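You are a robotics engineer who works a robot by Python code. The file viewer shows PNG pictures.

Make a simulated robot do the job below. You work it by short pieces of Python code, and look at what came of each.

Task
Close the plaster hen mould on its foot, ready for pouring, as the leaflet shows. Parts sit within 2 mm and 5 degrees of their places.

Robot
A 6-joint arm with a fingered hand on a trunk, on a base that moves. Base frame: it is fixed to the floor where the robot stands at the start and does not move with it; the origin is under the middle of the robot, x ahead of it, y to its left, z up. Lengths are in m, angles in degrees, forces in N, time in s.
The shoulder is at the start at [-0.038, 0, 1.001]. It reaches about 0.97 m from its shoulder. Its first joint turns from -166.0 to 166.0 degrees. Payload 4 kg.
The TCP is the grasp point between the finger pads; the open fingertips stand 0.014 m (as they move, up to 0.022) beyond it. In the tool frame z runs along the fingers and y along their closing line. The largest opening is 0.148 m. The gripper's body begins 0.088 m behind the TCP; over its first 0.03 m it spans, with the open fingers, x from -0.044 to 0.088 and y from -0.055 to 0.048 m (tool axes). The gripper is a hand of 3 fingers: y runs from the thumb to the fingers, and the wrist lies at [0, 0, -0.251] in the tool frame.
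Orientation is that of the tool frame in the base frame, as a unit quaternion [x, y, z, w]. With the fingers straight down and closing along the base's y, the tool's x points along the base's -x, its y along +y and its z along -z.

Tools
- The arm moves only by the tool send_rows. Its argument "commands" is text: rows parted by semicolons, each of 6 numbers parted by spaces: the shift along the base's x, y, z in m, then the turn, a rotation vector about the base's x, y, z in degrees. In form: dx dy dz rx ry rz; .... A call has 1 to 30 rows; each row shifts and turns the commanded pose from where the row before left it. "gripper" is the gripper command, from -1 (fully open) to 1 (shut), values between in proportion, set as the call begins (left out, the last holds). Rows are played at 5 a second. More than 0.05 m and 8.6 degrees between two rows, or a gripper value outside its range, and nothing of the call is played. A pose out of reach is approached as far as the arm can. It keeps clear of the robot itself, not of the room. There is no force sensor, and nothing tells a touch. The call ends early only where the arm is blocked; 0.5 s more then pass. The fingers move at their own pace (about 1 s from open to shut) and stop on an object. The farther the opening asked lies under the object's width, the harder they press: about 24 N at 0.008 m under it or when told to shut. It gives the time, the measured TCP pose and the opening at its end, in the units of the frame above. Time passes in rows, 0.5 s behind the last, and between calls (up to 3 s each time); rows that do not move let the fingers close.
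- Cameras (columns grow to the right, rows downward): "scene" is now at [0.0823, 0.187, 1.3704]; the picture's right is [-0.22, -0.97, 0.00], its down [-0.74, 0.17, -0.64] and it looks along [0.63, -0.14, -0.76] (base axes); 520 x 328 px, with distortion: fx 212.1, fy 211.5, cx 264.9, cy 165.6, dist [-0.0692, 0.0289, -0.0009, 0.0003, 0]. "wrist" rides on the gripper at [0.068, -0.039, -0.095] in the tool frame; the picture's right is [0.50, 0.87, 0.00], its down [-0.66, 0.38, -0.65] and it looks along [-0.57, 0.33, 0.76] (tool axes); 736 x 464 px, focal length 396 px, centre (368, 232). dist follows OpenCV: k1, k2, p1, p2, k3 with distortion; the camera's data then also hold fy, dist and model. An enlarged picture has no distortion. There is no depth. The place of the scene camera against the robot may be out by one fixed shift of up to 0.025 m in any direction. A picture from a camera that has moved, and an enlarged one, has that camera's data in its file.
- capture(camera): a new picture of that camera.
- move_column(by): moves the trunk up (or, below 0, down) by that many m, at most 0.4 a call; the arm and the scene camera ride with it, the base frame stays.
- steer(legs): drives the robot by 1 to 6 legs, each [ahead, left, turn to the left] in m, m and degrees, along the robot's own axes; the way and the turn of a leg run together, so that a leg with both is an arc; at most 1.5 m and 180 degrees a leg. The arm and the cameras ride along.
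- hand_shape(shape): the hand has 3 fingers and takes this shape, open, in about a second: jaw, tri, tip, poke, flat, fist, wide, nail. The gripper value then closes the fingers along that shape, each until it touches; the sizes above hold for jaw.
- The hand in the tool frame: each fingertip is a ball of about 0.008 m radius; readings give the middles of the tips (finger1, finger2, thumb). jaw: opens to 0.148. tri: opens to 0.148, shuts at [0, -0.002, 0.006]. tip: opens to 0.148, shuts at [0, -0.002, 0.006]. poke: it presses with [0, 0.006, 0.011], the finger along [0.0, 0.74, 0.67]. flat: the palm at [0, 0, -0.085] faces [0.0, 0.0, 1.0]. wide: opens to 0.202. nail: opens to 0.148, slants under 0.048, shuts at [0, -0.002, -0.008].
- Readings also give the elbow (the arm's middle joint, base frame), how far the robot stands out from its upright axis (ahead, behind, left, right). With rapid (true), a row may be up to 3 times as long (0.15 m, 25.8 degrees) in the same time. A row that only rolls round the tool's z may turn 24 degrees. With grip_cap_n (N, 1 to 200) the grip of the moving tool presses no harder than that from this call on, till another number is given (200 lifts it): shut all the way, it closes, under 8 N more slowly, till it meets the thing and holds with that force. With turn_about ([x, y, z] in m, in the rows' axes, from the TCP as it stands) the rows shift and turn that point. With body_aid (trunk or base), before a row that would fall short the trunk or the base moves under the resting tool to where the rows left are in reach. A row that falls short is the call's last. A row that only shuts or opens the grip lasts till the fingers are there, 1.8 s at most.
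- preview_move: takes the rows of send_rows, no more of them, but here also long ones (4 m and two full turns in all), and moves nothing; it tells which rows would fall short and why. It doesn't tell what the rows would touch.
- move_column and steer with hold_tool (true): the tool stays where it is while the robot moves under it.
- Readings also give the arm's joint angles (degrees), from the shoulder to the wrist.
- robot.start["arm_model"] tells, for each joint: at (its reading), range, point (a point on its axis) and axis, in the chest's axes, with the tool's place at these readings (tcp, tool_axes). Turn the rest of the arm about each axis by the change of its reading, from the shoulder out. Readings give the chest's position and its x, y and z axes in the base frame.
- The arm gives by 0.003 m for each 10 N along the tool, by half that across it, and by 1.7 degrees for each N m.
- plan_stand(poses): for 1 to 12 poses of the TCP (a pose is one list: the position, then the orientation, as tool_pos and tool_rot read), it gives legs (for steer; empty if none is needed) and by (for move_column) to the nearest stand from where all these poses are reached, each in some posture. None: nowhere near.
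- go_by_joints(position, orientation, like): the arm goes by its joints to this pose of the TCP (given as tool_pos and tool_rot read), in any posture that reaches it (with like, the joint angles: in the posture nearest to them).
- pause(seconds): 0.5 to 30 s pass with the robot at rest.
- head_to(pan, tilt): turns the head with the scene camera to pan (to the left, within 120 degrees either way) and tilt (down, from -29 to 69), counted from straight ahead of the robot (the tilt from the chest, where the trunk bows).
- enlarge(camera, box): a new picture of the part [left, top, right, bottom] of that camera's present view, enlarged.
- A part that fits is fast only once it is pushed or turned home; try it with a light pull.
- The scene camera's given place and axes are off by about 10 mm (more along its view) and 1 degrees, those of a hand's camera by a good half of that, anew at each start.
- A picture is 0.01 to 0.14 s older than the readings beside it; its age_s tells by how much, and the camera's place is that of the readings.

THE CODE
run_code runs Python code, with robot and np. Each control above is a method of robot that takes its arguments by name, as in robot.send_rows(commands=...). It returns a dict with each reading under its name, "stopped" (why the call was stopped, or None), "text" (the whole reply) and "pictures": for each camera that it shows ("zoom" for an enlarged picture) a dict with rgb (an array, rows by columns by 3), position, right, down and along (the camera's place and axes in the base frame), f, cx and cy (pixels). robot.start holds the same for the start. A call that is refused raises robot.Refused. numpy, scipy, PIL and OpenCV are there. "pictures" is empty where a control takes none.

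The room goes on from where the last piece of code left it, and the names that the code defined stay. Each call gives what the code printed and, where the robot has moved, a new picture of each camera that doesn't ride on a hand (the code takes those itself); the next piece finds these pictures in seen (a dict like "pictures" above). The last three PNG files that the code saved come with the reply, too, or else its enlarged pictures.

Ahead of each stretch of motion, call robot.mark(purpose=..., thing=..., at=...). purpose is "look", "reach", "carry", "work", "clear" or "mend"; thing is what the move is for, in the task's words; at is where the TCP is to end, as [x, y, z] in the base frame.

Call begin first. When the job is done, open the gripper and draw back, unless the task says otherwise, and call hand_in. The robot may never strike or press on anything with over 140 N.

Request:
begin()

```text
The code runs in /workdir/runs/start0.
time_s: 0.0
tool_pos: [0.3455, -0.0081, 0.9855]
tool_rot: [0.0, 1.0, 0.0, 0.0]
finger_gap: 0.148
shape: jaw
fingertips: [[0.0701, 0.0414, 0.0054], [-0.0708, 0.0418, 0.006], [-0.0002, -0.0823, 0.0057]]
joint angles: [1.5, -7.4, 0.0, 115.4, 0.3, 60.7, -91.7]
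elbow: [0.026, -0.0015, 1.3695]
trunk travel left (down, up): [-0.15, 0.167]
robot x, y, heading: [0.0011, -0.002, 0.2]
stands out: [0.428, 0.316, 0.349, 0.26]
chest position: [-0.0674, -0.0002, 1.0062]
chest axes: [[0.9806, 0.0, -0.196], [0.0, 1.0, 0.0], [0.196, 0.0, 0.9806]]
head pan, tilt: [-12.9, 49.8]
at 0 s; pictures: scene
```

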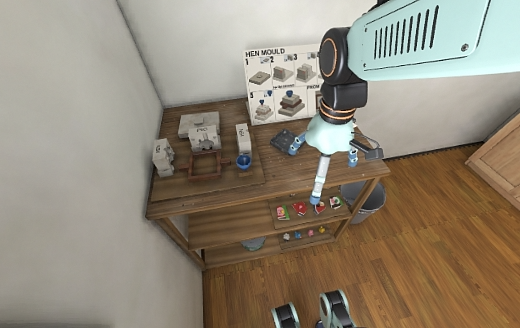

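```python
import numpy as np, json
from PIL import Image
print({k:v for k,v in robot.start.items() if k not in('pictures','text')})
p=robot.start['pictures']['scene']
print({k:v for k,v in p.items() if k!='rgb'})
r=robot.enlarge(camera='scene',box=[240,35,340,130])
z=r['pictures']['zoom']; print({k:v for k,v in z.items() if k!='rgb'}, z['rgb'].shape)
Image.fromarray(z['rgb']).save('leaf.png')
r=robot.enlarge(camera='scene',box=[145,100,275,200])
z=r['pictures']['zoom']; print({k:v for k,v in z.items() if k!='rgb'}, z['rgb'].shape)
Image.fromarray(z['rgb']).save('parts.png')
r=robot.capture(camera='wrist')
z=r['pictures']['wrist']; print({k:v for k,v in z.items() if k!='rgb'}, z['rgb'].shape)
Image.fromarray(z['rgb']).save('w.png')
```

```text
{'stopped': None, 'time_s': 0.0, 'tool_pos': [0.3455, -0.0081, 0.9855], 'tool_rot': [0.0, 1.0, 0.0, 0.0], 'finger_gap': 0.148, 'shape': 'jaw', 'fingertips': [[0.0701, 0.0414, 0.0054], [-0.0708, 0.0418, 0.006], [-0.0002, -0.0823, 0.0057]], 'joint angles': [1.5, -7.4, 0.0, 115.4, 0.3, 60.7, -91.7], 'elbow': [0.026, -0.0015, 1.3695], 'trunk travel left (down, up)': [-0.15, 0.167], 'robot x, y, heading': [0.0011, -0.002, 0.2], 'stands out': [0.428, 0.316, 0.349, 0.26], 'chest position': [-0.0674, -0.0002, 1.0062], 'chest axes': [[0.9806, 0.0, -0.196], [0.0, 1.0, 0.0], [0.196, 0.0, 0.9806]], 'head pan, tilt': [-12.9, 49.8], 'arm_model': {'at': [1.53, -7.4, 0.0, 115.43, 0.34, 60.66, -91.67], 'range': [[-164.0, 164.0], [-84.0, 118.0], [0.0, 0.0], [2.0, 147.0], [-164.0, 164.0], [-115.0, 115.0], [-172.0, 172.0]], 'point': [[0.03, 0.0, -0.1675], [0.03, 0.0, 0.0], [0.0155, 0.0004, 0.1114], [0.0195, 0.0003, 0.3762], [0.1364, -0.0028, 0.3781], [0.3597, -0.0088, 0.3053], [0.3735, -0.0088, 0.2367]], 'axis': [[0.0, 0.0, -1.0], [0.0267, 0.9996, 0.0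], [0.0, 0.0, 0.0], [0.0267, 0.9996, 0.0], [0.9505, -0.0254, -0.3096], [0.0286, 0.9996, 0.0057], [0.1961, 0.0, -0.9806]], 'slides': [False, False, False, False, False, False, False], 'tcp': [0.4089, -0.0088, 0.0595], 'tool_axes': [[-0.9806, 0.0, -0.1961], [0.0, 1.0, 0.0], [0.1961, 0.0, -0.9806]]}}
{'position': array([0.0823, 0.187 , 1.3704]), 'right': array([-0.223 , -0.9748,  0.    ]), 'down': array([-0.745 ,  0.1704, -0.6449]), 'along': array([ 0.6287, -0.1438, -0.7643]), 'f': 212.1, 'cx': 264.9, 'cy': 165.6, 'fy': 211.5, 'dist': array([-0.0692,  0.0289, -0.0009,  0.0003,  0.    ]), 'model': 'radial', 'age_s': 0.041}
{'position': array([0.0823, 0.187 , 1.3704]), 'right': array([-0.223 , -0.9748,  0.    ]), 'down': array([-0.745 ,  0.1704, -0.6449]), 'along': array([ 0.6287, -0.1438, -0.7643]), 'f': 702.8, 'cx': 174.2, 'cy': 445.8, 'age_s': 0.041} (327, 520, 3)
{'position': array([0.0823, 0.187 , 1.3704]), 'right': array([-0.223 , -0.9748,  0.    ]), 'down': array([-0.745 ,  0.1704, -0.6449]), 'along': array([ 0.6287, -0.1438, -0.7643]), 'f': 676.5, 'cx': 439.8, 'cy': 214.6, 'age_s': 0.041} (327, 520, 3)
{'position': array([ 0.2784, -0.0488,  1.0789]), 'right': array([-0.4992,  0.8664, -0.0016]), 'down': array([0.656 , 0.3791, 0.6527]), 'along': array([ 0.5661,  0.3247, -0.7577]), 'f': 396.0, 'cx': 368.0, 'cy': 232.0, 'age_s': 0.039} (464, 736, 3)
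at 0 s; pictures: leaf.png, parts.png, w.png
```

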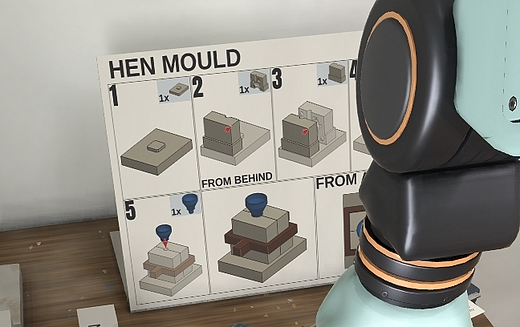

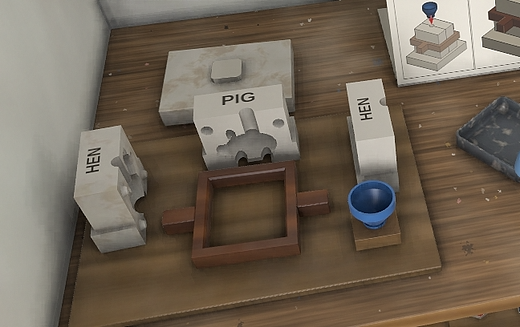

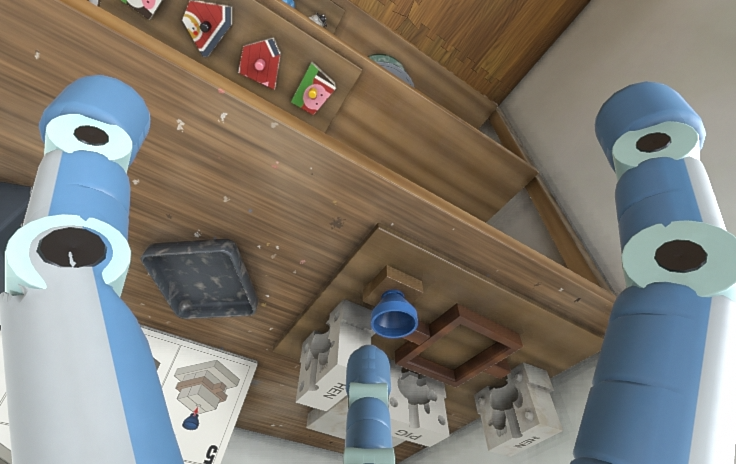

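```python
def zoom(cam,box,name,scale=2):
    r=robot.enlarge(camera=cam,box=box)
    z=r['pictures']['zoom']
    im=Image.fromarray(z['rgb'])
    if scale!=1: im=im.resize((int(im.width*scale),int(im.height*scale)),Image.LANCZOS)
    im.save(name)
    return z
z1=zoom('scene',[243,48,295,90],'a.png')
z2=zoom('scene',[275,48,327,90],'b.png')
z3=zoom('scene',[245,85,325,127],'c.png')
```

```text
at 0 s; pictures: a.png, b.png, c.png
```

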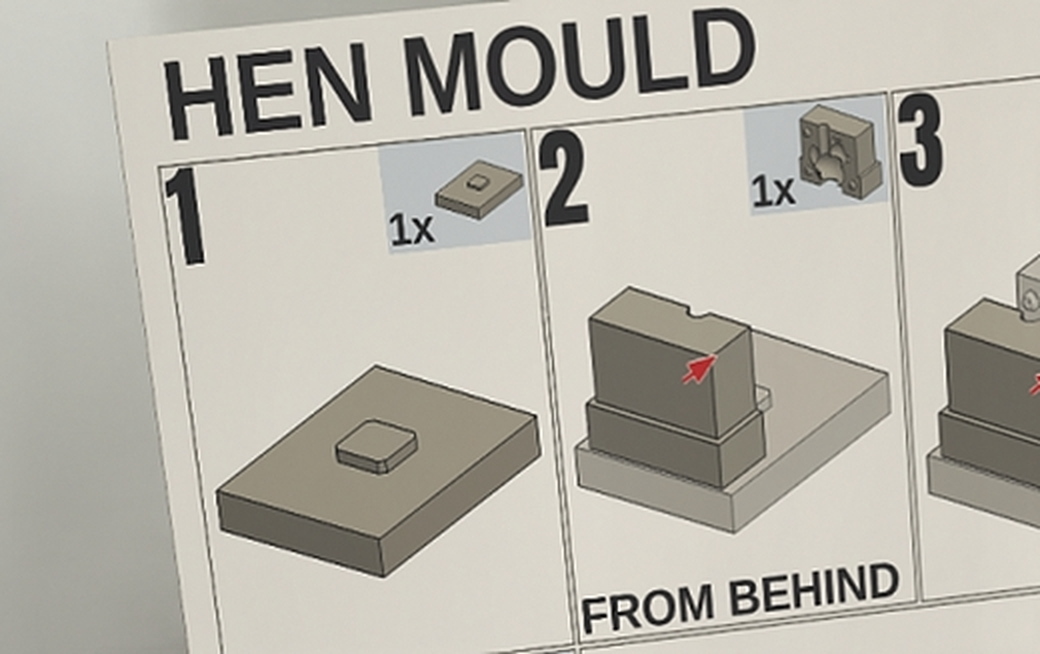

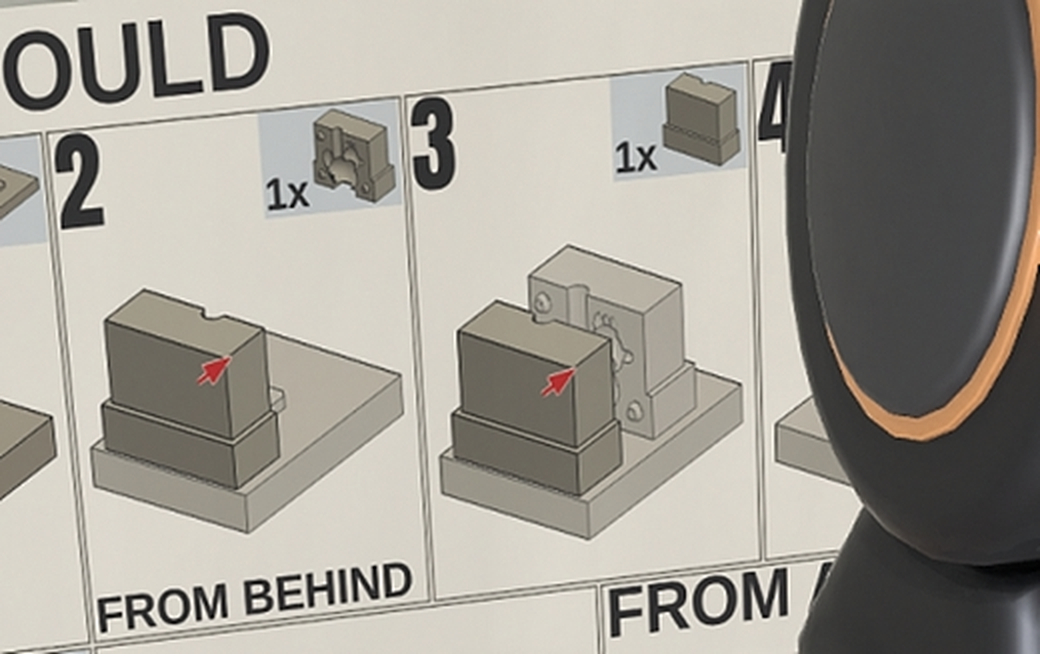

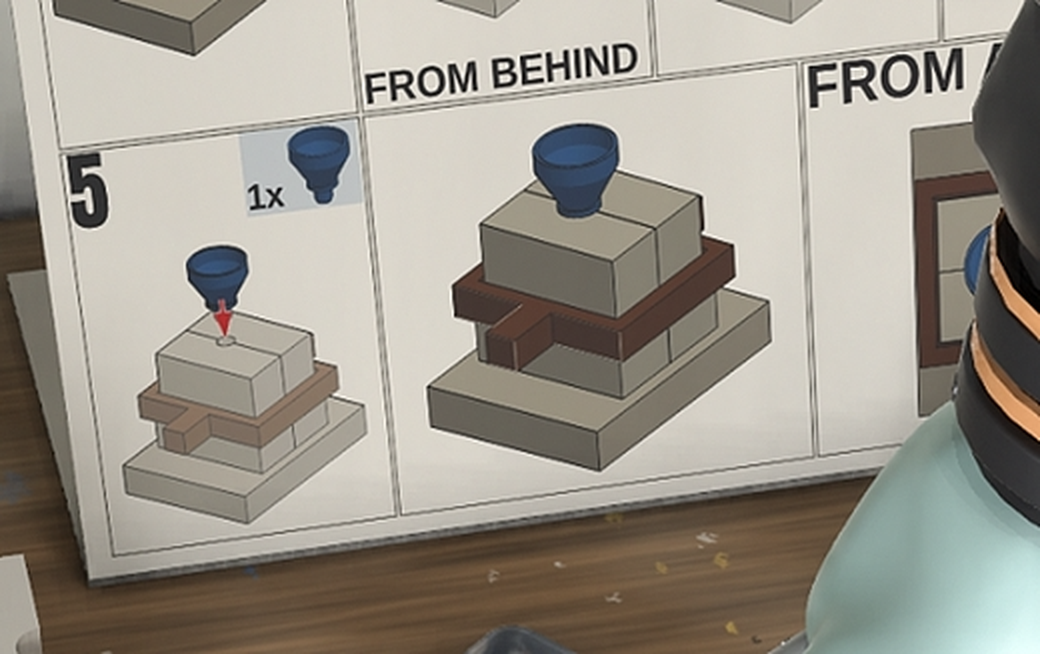

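```python
z1=zoom('scene',[145,132,200,182],'a.png')
z2=zoom('scene',[172,107,232,157],'b.png')
z3=zoom('scene',[215,118,270,178],'c.png')
```

```text
at 0 s; pictures: a.png, b.png, c.png
```

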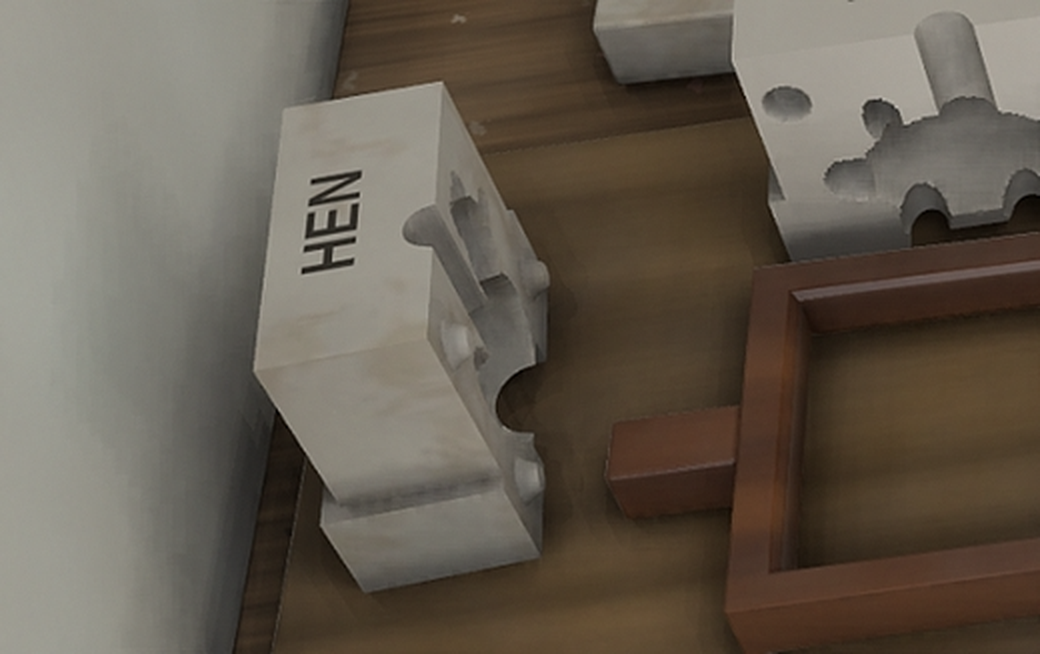

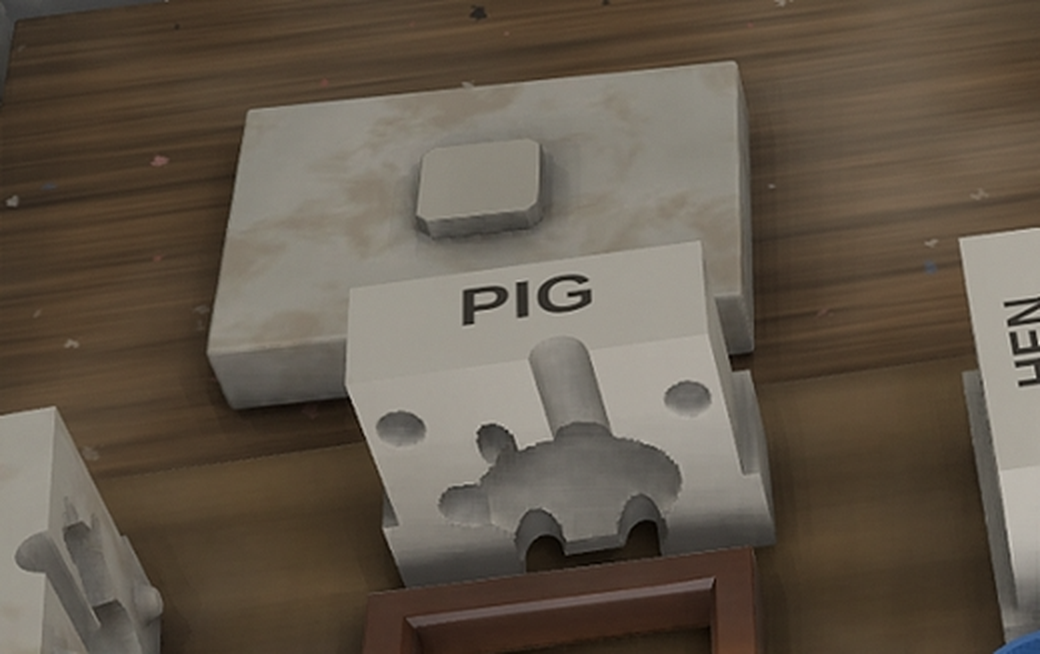

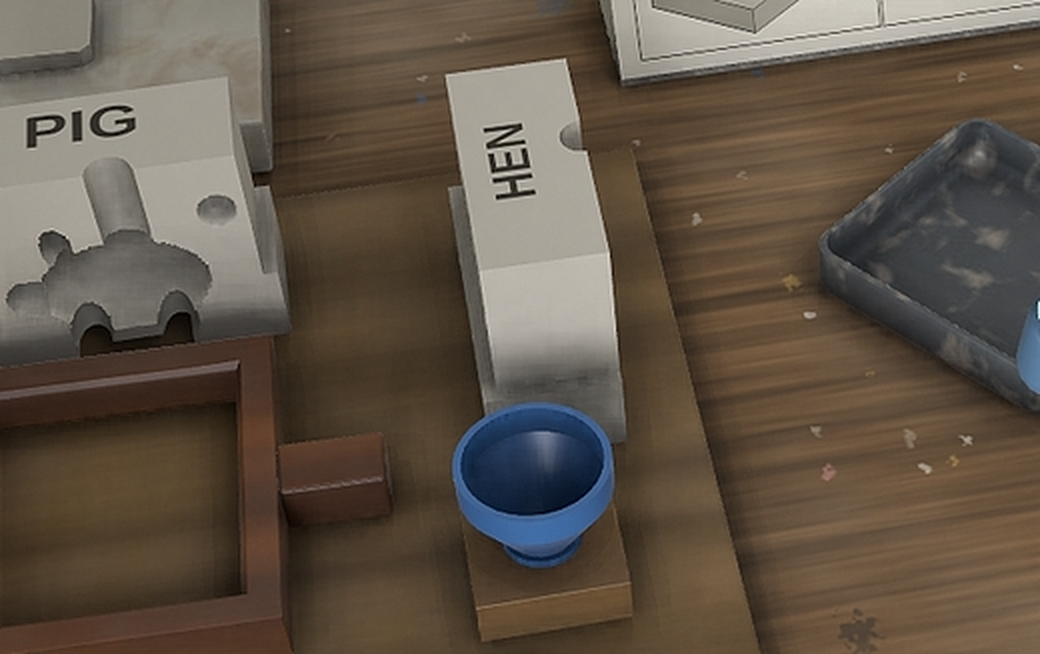

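```python
w1=zoom('wrist',[280,260,450,440],'a.png',1.5)
w2=zoom('wrist',[430,330,600,464],'b.png',1.5)
w3=zoom('wrist',[130,320,280,464],'c.png',1.5)
```

```text
at 0 s; pictures: a.png, b.png, c.png
```

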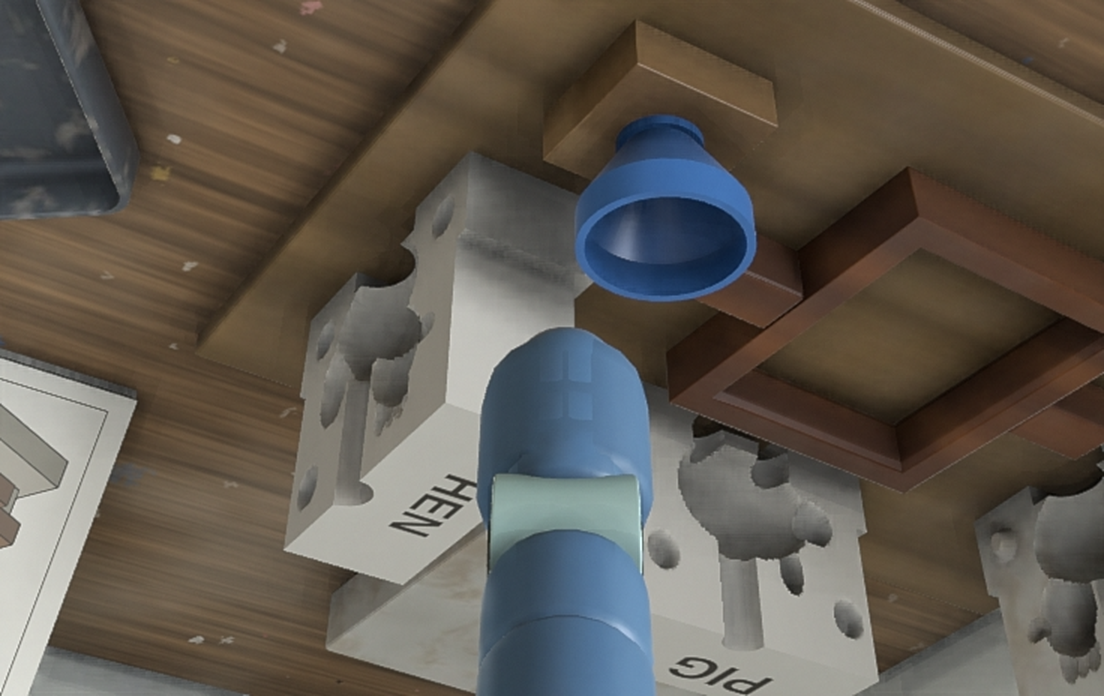

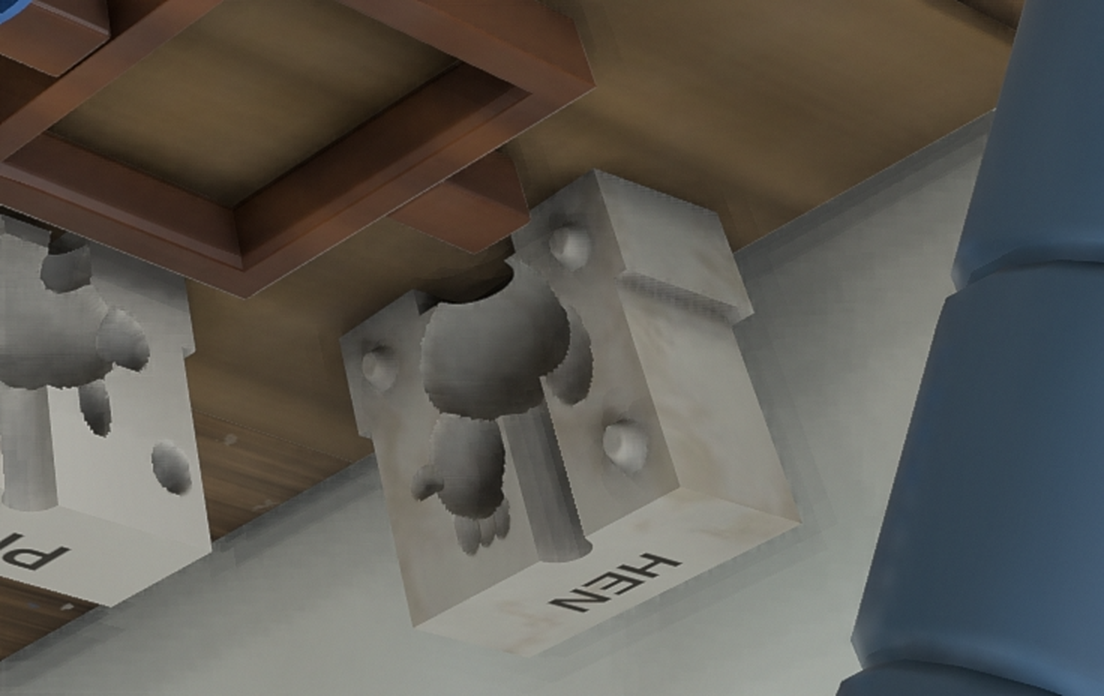

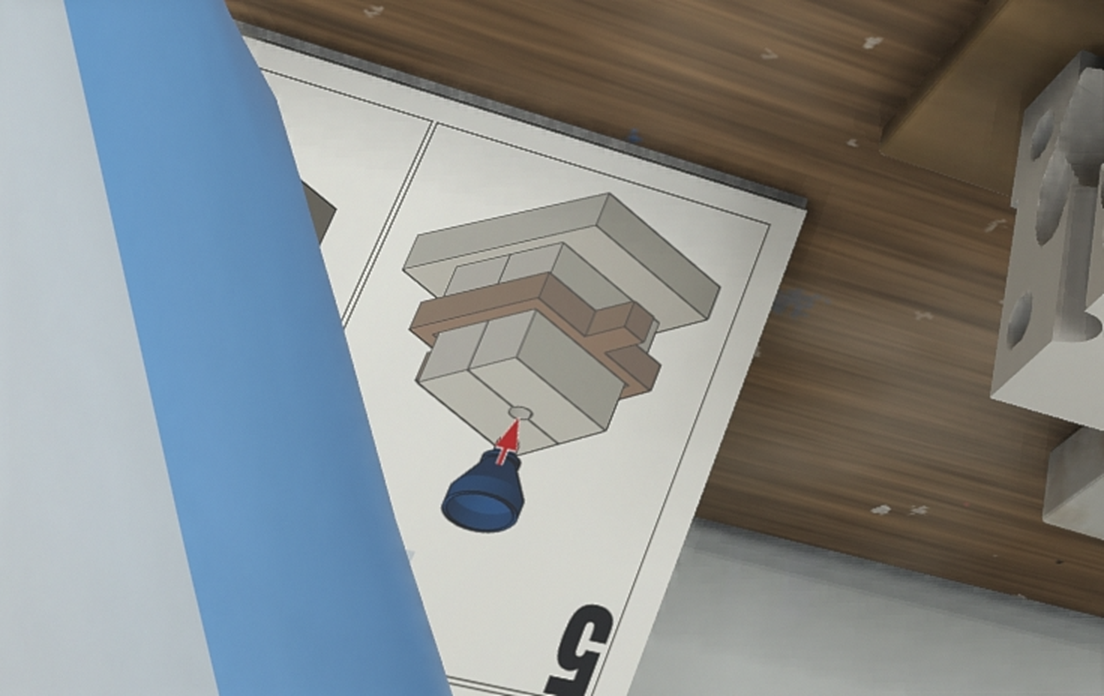

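```python
def ray(z,u,v,s=1):
    u=(u+0.5)/s-0.5; v=(v+0.5)/s-0.5
    d=np.array(z['along'])+np.array(z['right'])*(u-z['cx'])/z['f']+np.array(z['down'])*(v-z['cy'])/z.get('fy',z['f'])
    return np.array(z['position'],float),d/np.linalg.norm(d)
def tri(*rays):
    A=np.zeros((3,3));b=np.zeros(3)
    for o,d in rays:
        M=np.eye(3)-np.outer(d,d);A+=M;b+=M@o
    p=np.linalg.solve(A,b)
    e=[np.linalg.norm(np.cross(p-o,d)) for o,d in rays]
    return p,max(e)
def onz(r,zz):
    o,d=r; return o+d*(zz-o[2])/d[2]
np.set_printoptions(precision=4,suppress=True)
P={'A face far':(z1,(442,82),w2,(414,626)),'A face near':(z1,(427,336),w2,(680,486)),'A back near':(z1,(254,371),w2,(801,523)),'A back far':(z1,(283,108),w2,(525,656)),
'A bot face near':(z1,(540,556),w2,(595,169)),'A bot back near':(z1,(366,591),w2,(717,212)),
'B face far':(z3,(566,59),w1,(285,550)),'B face near':(z3,(609,251),w1,(446,403)),'B back far':(z3,(446,74),w1,(402,584)),'B bot face near':(z3,(625,440),w1,(472,152)),
'ring far right':(z3,(272,337),w1,(669,403)),'ring far left':(z2,(369,592),w1,(905,492)),'foot far right':(z2,(737,62),w1,(327,648)),
'board far right':(z3,(632,147),w1,(196,352)),'pig top face left':(z2,(346,384),w2,(211,553)),'pig top back left':(z2,(351,289),w2,(108,606)),
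'block near right top':(z3,(629,582),w1,(637,63)),'block near left top':(z3,(476,607),w1,(777,125)),'funnel':(z3,(533,461),w1,(665,247))}
for k,(a,pa,b,pb) in P.items():
    print(k,*tri(ray(a,*pa,2),ray(b,*pb,1.5)))
S0=dict(z1=z1,z2=z2,z3=z3,w1=w1,w2=w2,w3=w3)
```

```text
A face far [0.7264 0.4132 0.8472] 0.0019423005096321584
A face near [0.6231 0.4094 0.8485] 0.0014151634916422227
A back near [0.6221 0.4523 0.8481] 0.002375471517390495
A back far [0.7275 0.4568 0.8461] 0.00269207661635105
A bot face near [0.6163 0.408  0.7635] 0.0018154985976344506
A bot back near [0.6154 0.4552 0.7631] 0.00229575151072838
B face far [0.736  0.1109 0.8482] 0.0017444538040363455
B face near [0.6308 0.1143 0.8506] 0.0023762107127087606
B back far [0.7384 0.1536 0.8478] 0.0012994780419265035
B bot face near [0.6227 0.1141 0.767 ] 0.0022044196120551193
ring far right [0.6875 0.2297 0.7844] 0.0002327581348747675
ring far left [0.6969 0.3433 0.783 ] 0.0005387904018257805
foot far right [0.9494 0.2138 0.7763] 0.0006952479330142063
board far right [0.7842 0.0818 0.7603] 0.0026003834241810435
pig top face left [0.715  0.3323 0.8485] 0.0011674245536509099
pig top back left [0.7598 0.3314 0.847 ] 0.0014129908645050412
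block near right top [0.5442 0.1264 0.7861] 0.0020089770022626617
block near left top [0.5466 0.1763 0.785 ] 0.0015148477354419044
funnel [0.5715 0.1509 0.8218] 0.0018220348189819386
at 0 s; pictures: none, as the robot has not moved
```

```python
import cv2
def rayd(z,u,v):
    K=np.array([[z['f'],0,z['cx']],[0,z.get('fy',z['f']),z['cy']],[0,0,1]])
    n=cv2.undistortPoints(np.array([[[u,v]]],float),K,np.array(z.get('dist',np.zeros(5))))[0,0]
    d=np.array(z['along'])+np.array(z['right'])*n[0]+np.array(z['down'])*n[1]
    return np.array(z['position'],float),d/np.linalg.norm(d)
p0=robot.start['pictures']['scene']
for n,uv,zz in [('bench FL',(146,217),.755),('bench FR',(389,172),.755),('bench BL',(164,108),.755),('wall floor',(203,272),0),('wall floor2',(203,326),0),('leg',(203,270),0),('leg R',(335,240),0),('leaflet BL',(252,125),.755),('wheel1',(285,306),.15),('wheel2',(333,294),.2),('back wall floor',(385,160),0),('back wall floor',(470,143),0),('bin',(363,200),.28)]:
    print(n,onz(rayd(p0,*uv),zz))
Image.fromarray(p0['rgb']).resize((1560,984),Image.LANCZOS).save('a.png')
z=zoom('scene',[185,112,215,132],'b.png')
```

```text
bench FL [0.4622 0.4919 0.755 ]
bench FR [ 0.4528 -0.3785  0.755 ]
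bench BL [1.0738 0.4829 0.755 ]
wall floor [ 0.4721  0.4806 -0.    ]
wall floor2 [0.2003 0.4949 0.    ]
leg [0.4837 0.48   0.    ]
leg R [ 0.4784 -0.3778  0.    ]
leaflet BL [0.8375 0.0744 0.755 ]
wheel1 [0.1817 0.0632 0.15  ]
wheel2 [ 0.1718 -0.1731  0.2   ]
back wall floor [ 1.0358 -1.1176  0.    ]
back wall floor [ 1.0439 -2.0747  0.    ]
bin [ 0.584  -0.5309  0.28  ]
at 0 s; pictures: a.png, b.png
```

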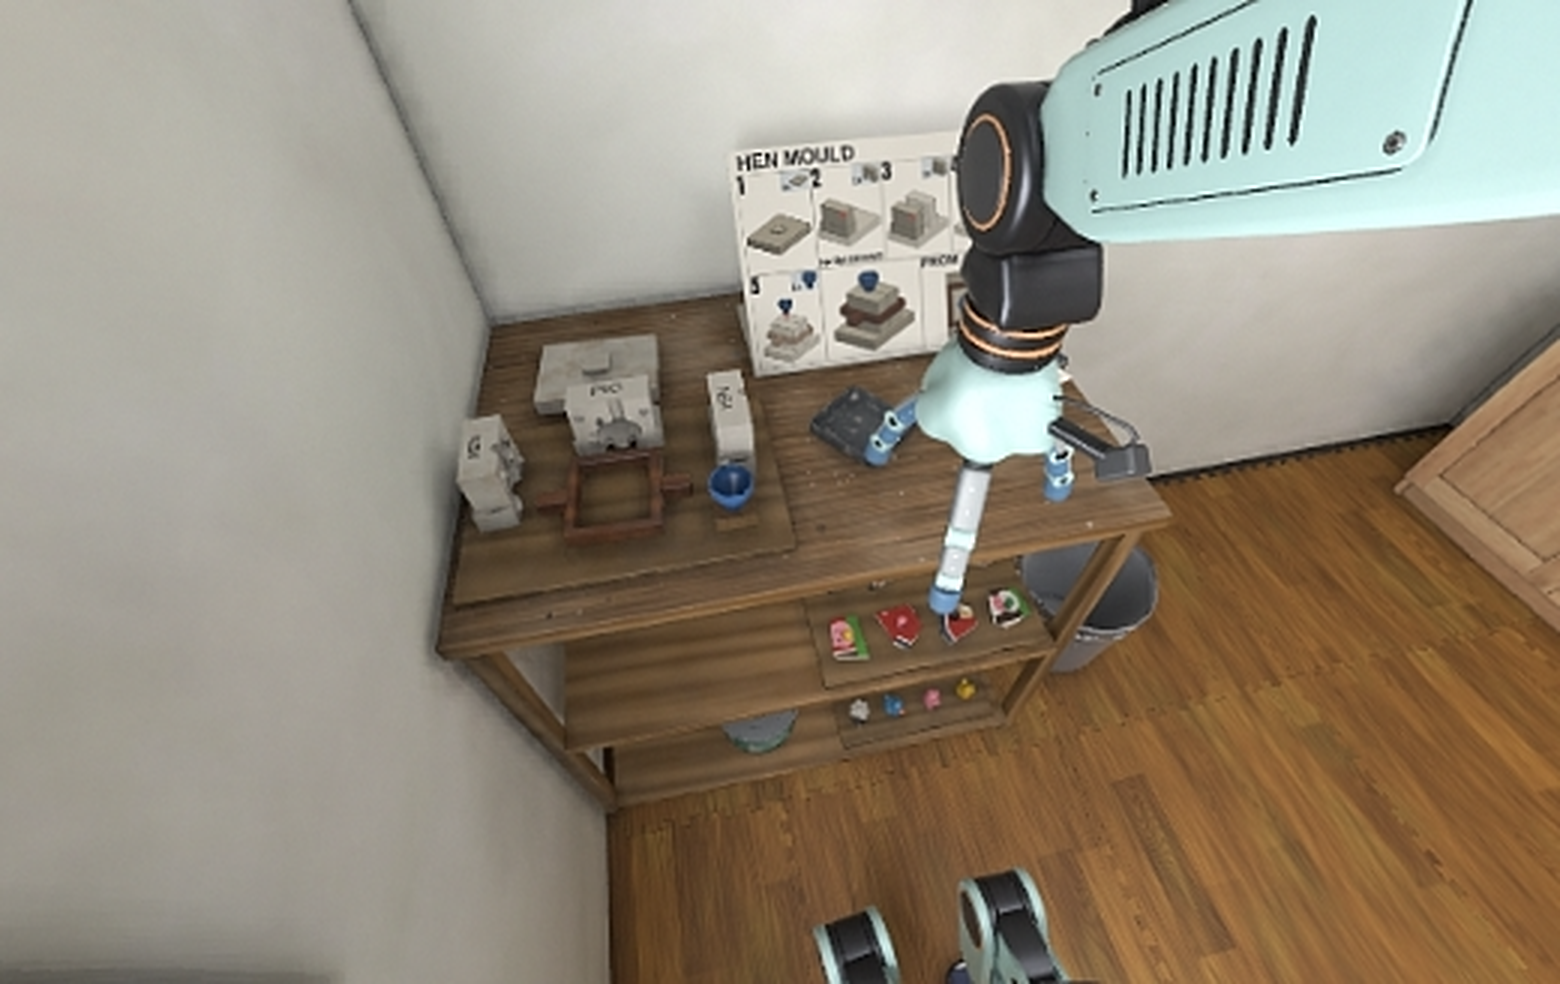

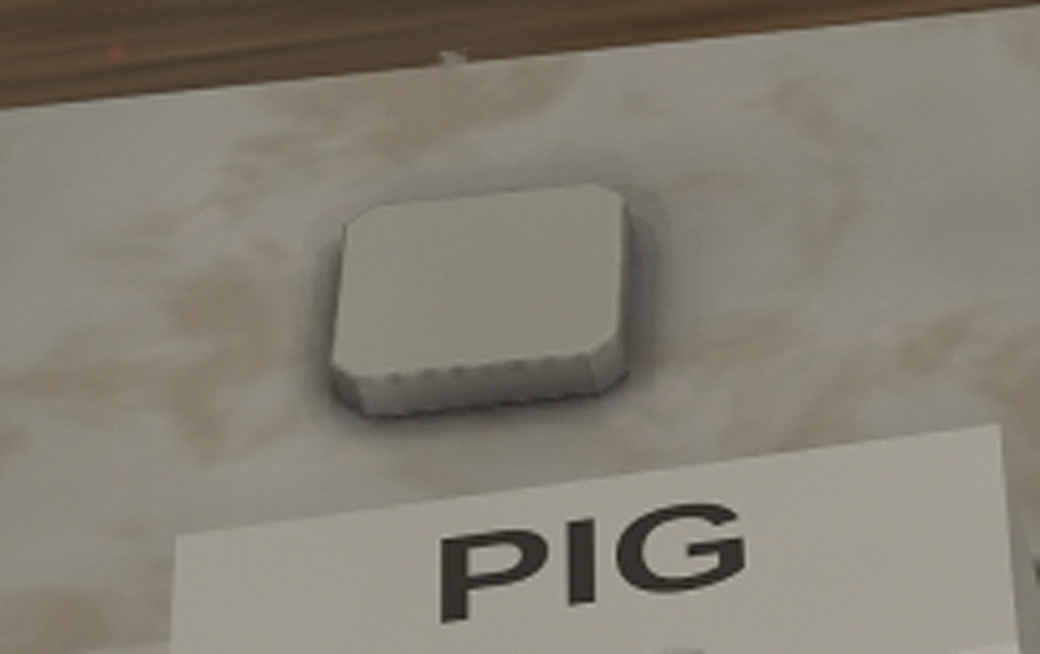

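```python
from scipy.spatial.transform import Rotation as Rot
def Rdown(yaw=0): return Rot.from_euler('z',yaw,degrees=True)*Rot.from_quat([0,1,0,0])
def q(yaw=0): return [float(x) for x in Rdown(yaw).as_quat()]
for n,(zz,u) in {'foot FR':(.777,(737,62)),'foot FL':(.777,(247,110)),'foot NL':(.777,(207,353)),'foot NR?':(.777,(745,294)),'boss':(.785,(479,179))}.items():
    print(n,onz(ray(z2,*u,2),zz))
poses=[[0.674,0.44,0.825]+q(0),[0.89,0.36,0.84]+q(0),[0.89,0.36,0.95]+q(0),[0.684,0.133,0.825]+q(0),[0.89,0.24,0.84]+q(180),[0.63,0.29,0.775]+q(90),[0.89,0.30,0.95]+q(90),[0.57,0.15,0.815]+q(0)]
r=robot.plan_stand(poses=poses); print(r['text'])
r=robot.plan_stand(poses=poses[:1]); print(r['text'])
r=robot.plan_stand(poses=poses[1:2]); print(r['text'])
r=robot.preview_move(commands='0.545 0.35 -0.14 0 0 0'); print(r['text'])
```

```text
foot FR [0.9474 0.2141 0.777 ]
foot FL [0.9575 0.3879 0.777 ]
foot NL [0.8254 0.3968 0.777 ]
foot NR? [0.8159 0.2224 0.777 ]
boss [0.8876 0.3061 0.785 ]
legs: None
by: None
legs: [[0.15, 0.15, 0.0]]
by: 0.1
legs: [[0.75, 0.9, 0.0]]
by: 0.0
would fall short: row 1 (row 1: the arm is stretched; short by 0.299 m and 0.0 degrees; no clear posture reaches the last pose from here; it does with the base 0.45 m ahead and 0.0 to the left; with body_aid the robot looks for a place from which the rows are in reach)
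fingertips at the last pose, as now bent (base frame): [[0.82, 0.382, 0.839], [0.962, 0.382, 0.839], [0.891, 0.259, 0.839]]
at 0 s; pictures: scene
```

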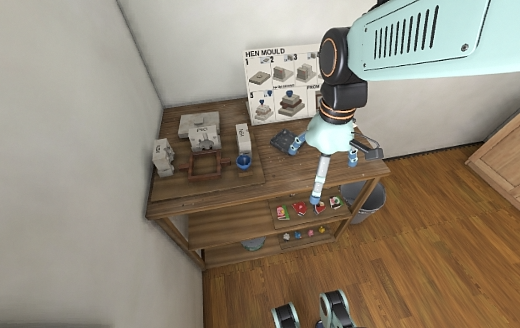

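```python
for x in [0.62,0.66,0.70,0.74,0.78,0.82]:
    r=robot.preview_move(commands=f'{x-0.3455} 0 -0.14 0 0 0'); print(x,r['text'].split('fingertips')[0])
def Rlean(lean,yaw=0,az=0):
    # fingers point forward by lean (deg) toward azimuth az
    ax=np.array([np.sin(np.radians(az)),-np.cos(np.radians(az)),0])
    return Rot.from_rotvec(ax*np.radians(lean))*Rdown(yaw)
print(Rlean(30).as_matrix())
for lean in [15,20,25,30,40,50]:
    r=robot.plan_stand(poses=[[0.89,0.36,0.84]+list(map(float,Rlean(lean).as_quat()))]); print(lean,r['text'].replace('\n',' '))
```

```text
0.62 every row is in reach

0.66 every row is in reach

0.7 would fall short: row 1 (row 1: the arm is stretched; short by 0.022 m and 0.0 degrees; the last pose is in reach with the trunk moved by 0.15 m; with body_aid the robot looks for a place from which the rows are in reach)

0.74 would fall short: row 1 (row 1: the arm is stretched; short by 0.067 m and 0.0 degrees; no clear posture reaches the last pose from here; it does with the base 0.1 m ahead and 0.0 to the left and the trunk moved by 0.15; it does with the tool turned by [0.0, -30.0, 0.0] degrees about the base axes; with body_aid the robot looks for a place from which the rows are in reach)

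0.78 would fall short: row 1 (row 1: the arm is stretched; short by 0.11 m and 0.0 degrees; no clear posture reaches the last pose from here; it does with the base 0.2 m ahead and 0.0 to the left; with body_aid the robot looks for a place from which the rows are in reach)

0.82 would fall short: row 1 (row 1: the arm is stretched; short by 0.154 m and 0.0 degrees; no clear posture reaches the last pose from here; it does with the base 0.2 m ahead and 0.0 to the left; with body_aid the robot looks for a place from which the rows are in reach)

[[-0.866  0.     0.5  ]
 [ 0.     1.     0.   ]
 [-0.5    0.    -0.866]]
15 legs: [[0.675, 0.9, 0.0]] by: 0.0
20 legs: [[0.675, 0.9, 0.0]] by: 0.0
25 legs: [[0.675, 0.9, 0.0]] by: 0.0
30 legs: [[0.6, 0.9, 0.0]] by: 0.0
40 legs: [[0.15, 0.15, 0.0]] by: 0.1
50 legs: [[0.15, 0.15, 0.0]] by: 0.1
at 0 s; pictures: scene
```

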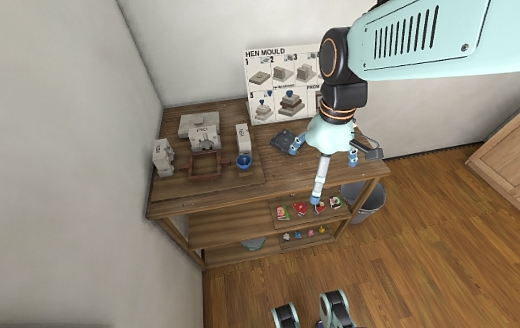

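```python
robot.mark(purpose='look',thing='room between the base and the bench',at=[0.3455,-0.0081,0.9855])
r=robot.head_to(pan=0,tilt=69); print(r['text'])
p1=robot.capture(camera='scene')['pictures']['scene']
print({k:v for k,v in p1.items() if k!='rgb'})
Image.fromarray(p1['rgb']).resize((1560,984),Image.LANCZOS).save('a.png')
```

```text
time_s: 1.2
tool_pos: [0.3455, -0.0081, 0.9855]
tool_rot: [0.0, 1.0, 0.0, 0.0]
finger_gap: 0.148
shape: jaw
fingertips: [[0.0701, 0.0414, 0.0054], [-0.0708, 0.0418, 0.006], [-0.0002, -0.0823, 0.0057]]
joint angles: [1.5, -7.4, 0.0, 115.4, 0.3, 60.7, -91.7]
elbow: [0.026, -0.0015, 1.3695]
trunk travel left (down, up): [-0.15, 0.167]
robot x, y, heading: [0.0011, -0.002, 0.2]
stands out: [0.428, 0.316, 0.335, 0.26]
chest position: [-0.0674, -0.0002, 1.0062]
chest axes: [[0.9806, 0.0, -0.196], [0.0, 1.0, 0.0], [0.196, 0.0, 0.9806]]
head pan, tilt: [0.0, 68.8]
{'position': array([0.0523, 0.21  , 1.3415]), 'right': array([ 0.0003, -1.    ,  0.    ]), 'down': array([-0.9322, -0.0002, -0.3621]), 'along': array([ 0.3621,  0.0001, -0.9322]), 'f': 212.1, 'cx': 264.9, 'cy': 165.6, 'fy': 211.5, 'dist': array([-0.0692,  0.0289, -0.0009,  0.0003,  0.    ]), 'model': 'radial', 'age_s': 0.057}
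at 1 s; pictures: scene, a.png
```

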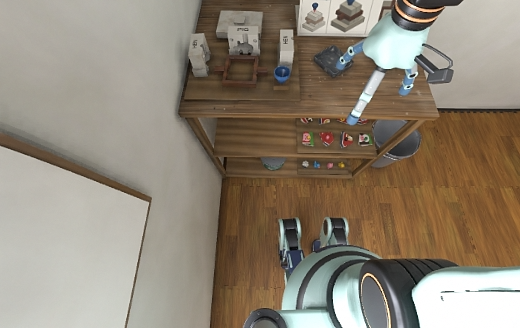

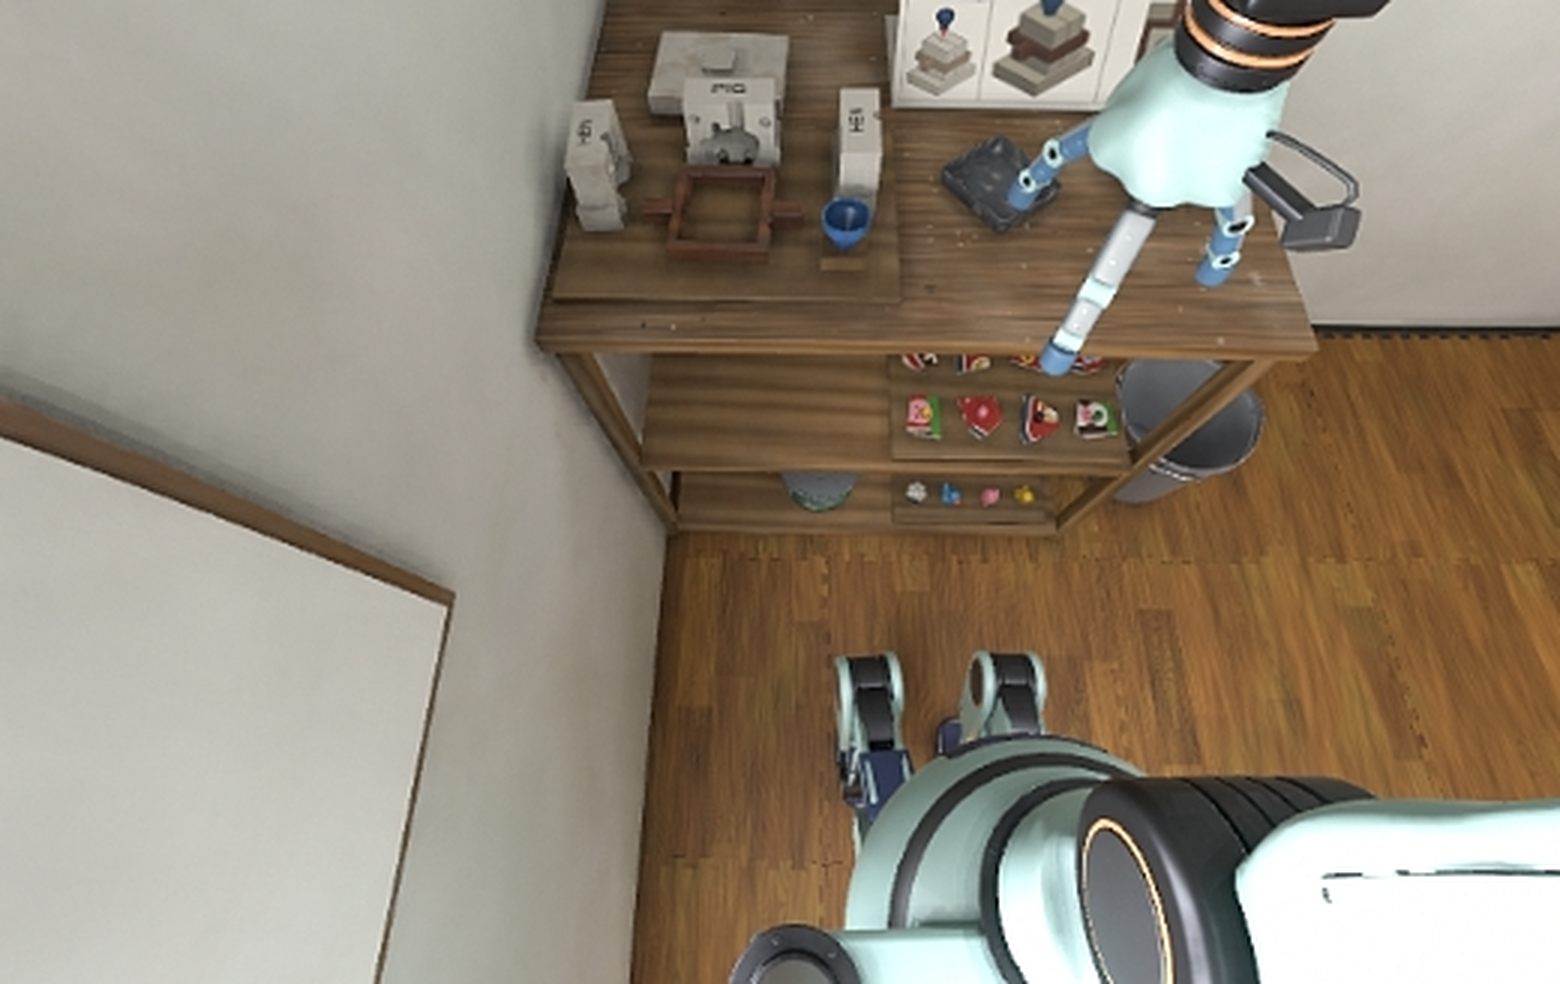

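```python
a=rayd(p1,868/3,655/3);b=rayd(p1,1008/3,655/3)
for zz in [.3,.4,.45,.5,.55]: print(zz,onz(a,zz),onz(b,zz))
print('toe',onz(rayd(p1,885/3,753/3),0.03),onz(rayd(p1,948/3,720/3),0.03))
print('bench',onz(rayd(p1,537/3,344/3),0.755),onz(rayd(p1,1316/3,351/3),0.755))
print('leg',onz(rayd(p1,672/3,532/3),0.0),onz(rayd(p1,1060/3,533/3),0.0))
for v,u in [(560,666),(700,656),(980,632)]: print('wall',onz(rayd(p1,u/3,v/3),0.0))
def ony(r,y):
    o,d=r; return o+d*(y-o[1])/d[1]
for uv in [(455,595),(0,400),(450,605),(0,438),(380,980)]: print('board',ony(rayd(p1,uv[0]/3,uv[1]/3),0.5),ony(rayd(p1,uv[0]/3,uv[1]/3),0.48))
s1=zoom('scene',[180,5,300,90],'a.png')
s2=zoom('scene',[260,200,370,290],'b.png')
```

```text
0.3 [0.183  0.0921 0.3   ] [ 0.1814 -0.135   0.3   ]
0.4 [0.1704 0.1035 0.4   ] [ 0.169  -0.1019  0.4   ]
0.45 [0.1642 0.1091 0.45  ] [ 0.1628 -0.0853  0.45  ]
0.5 [0.1579 0.1148 0.5   ] [ 0.1566 -0.0688  0.5   ]
0.55 [0.1516 0.1204 0.55  ] [ 0.1504 -0.0522  0.55  ]
toe [0.0289 0.0356 0.03  ] [ 0.0893 -0.0914  0.03  ]
bench [0.462  0.4957 0.755 ] [ 0.4569 -0.3784  0.755 ]
leg [0.4892 0.4826 0.    ] [ 0.4862 -0.3834  0.    ]
wall [0.4246 0.4914 0.    ]
wall [0.1292 0.4917 0.    ]
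wall [-0.3604  0.5021  0.    ]
board [0.1664 0.5    0.8149] [0.1586 0.48   0.8512]
board [0.166  0.5    1.1453] [0.1582 0.48   1.1589]
board [0.1568 0.5    0.8198] [0.1496 0.48   0.8558]
board [0.153  0.5    1.1404] [0.1461 0.48   1.1543]
board [-0.1098  0.5     0.8219] [-0.0986  0.48    0.8577]
at 1 s; pictures: a.png, b.png
```

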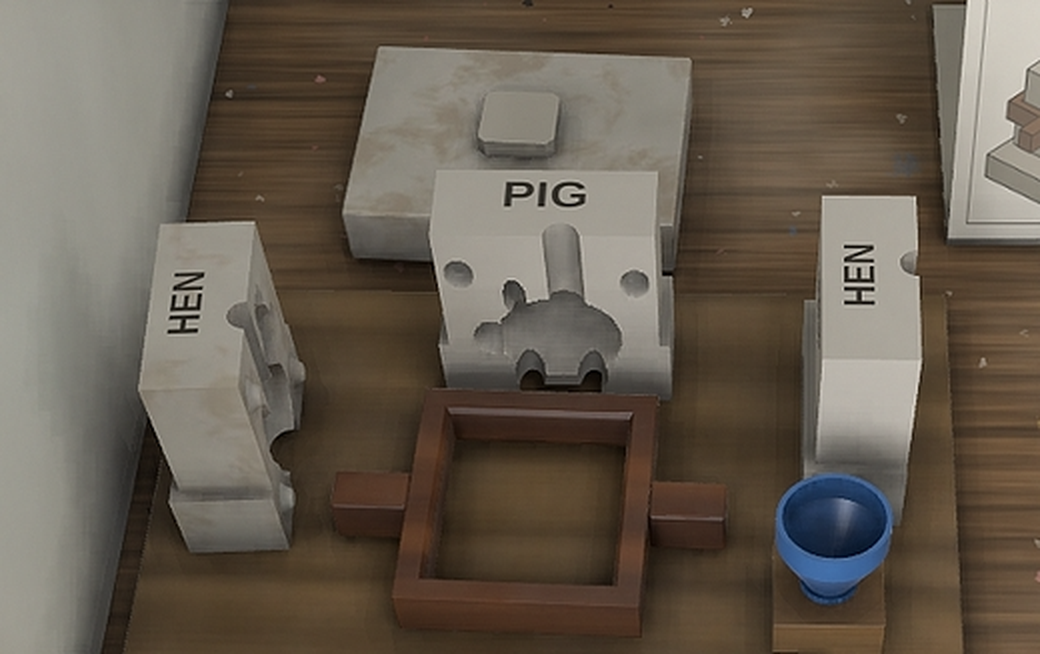

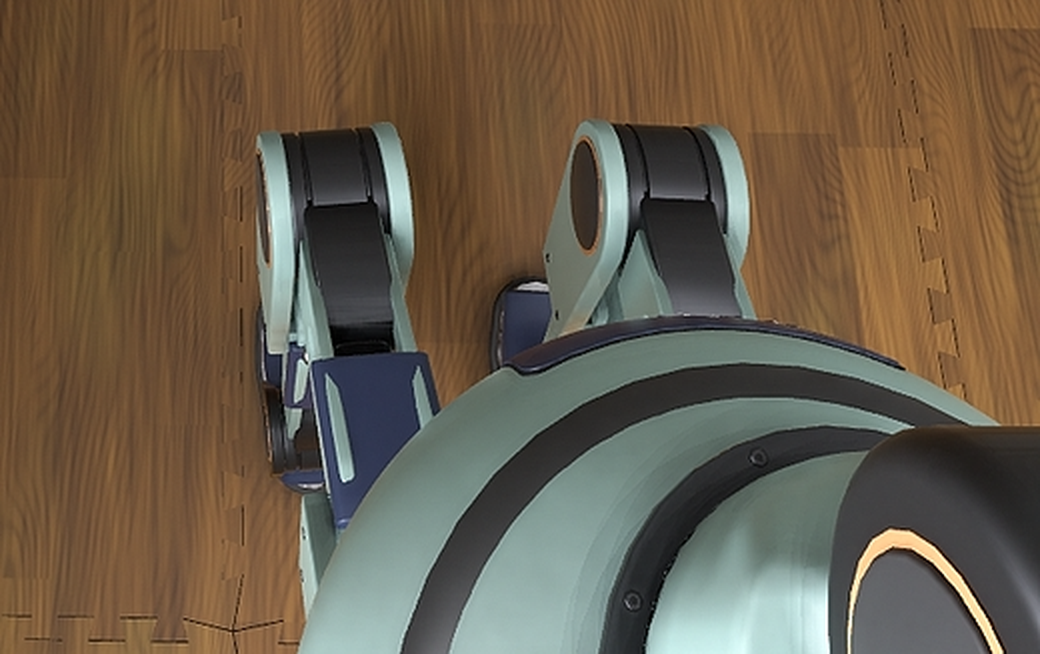

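```python
robot.mark(purpose='reach',thing='first hen half (with keys)',at=[0.674,0.44,0.825])
r=robot.move_column(by=0.12); print(r['text'])
p2=robot.capture(camera='scene')['pictures']['scene']
print({k:v for k,v in p2.items() if k!='rgb'})
Image.fromarray(p2['rgb']).resize((1560,984),Image.LANCZOS).save('a.png')
```

```text
time_s: 3.3
tool_pos: [0.3447, -0.0091, 1.1038]
tool_rot: [0.0, 1.0, 0.0, 0.0]
finger_gap: 0.148
shape: jaw
fingertips: [[0.0701, 0.0414, 0.0054], [-0.0708, 0.0418, 0.006], [-0.0002, -0.0823, 0.0057]]
joint angles: [1.5, -5.7, 0.0, 117.3, 0.2, 60.5, -91.6]
elbow: [0.0261, 0.0022, 1.4917]
trunk travel left (down, up): [-0.27, 0.047]
robot x, y, heading: [0.0011, -0.002, 0.2]
stands out: [0.427, 0.283, 0.335, 0.26]
chest position: [-0.057, -0.0003, 1.1238]
chest axes: [[0.9906, 0.0, -0.137], [0.0, 1.0, 0.0], [0.137, 0.0, 0.9906]]
head pan, tilt: [0.0, 68.8]
{'position': array([0.0416, 0.21  , 1.4605]), 'right': array([ 0.0003, -1.    ,  0.    ]), 'down': array([-0.9318, -0.0003, -0.363 ]), 'along': array([ 0.363 ,  0.0001, -0.9318]), 'f': 212.1, 'cx': 264.9, 'cy': 165.6, 'fy': 211.5, 'dist': array([-0.0692,  0.0289, -0.0009,  0.0003,  0.    ]), 'model': 'radial', 'age_s': 0.056}
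at 3 s; pictures: scene, a.png
```

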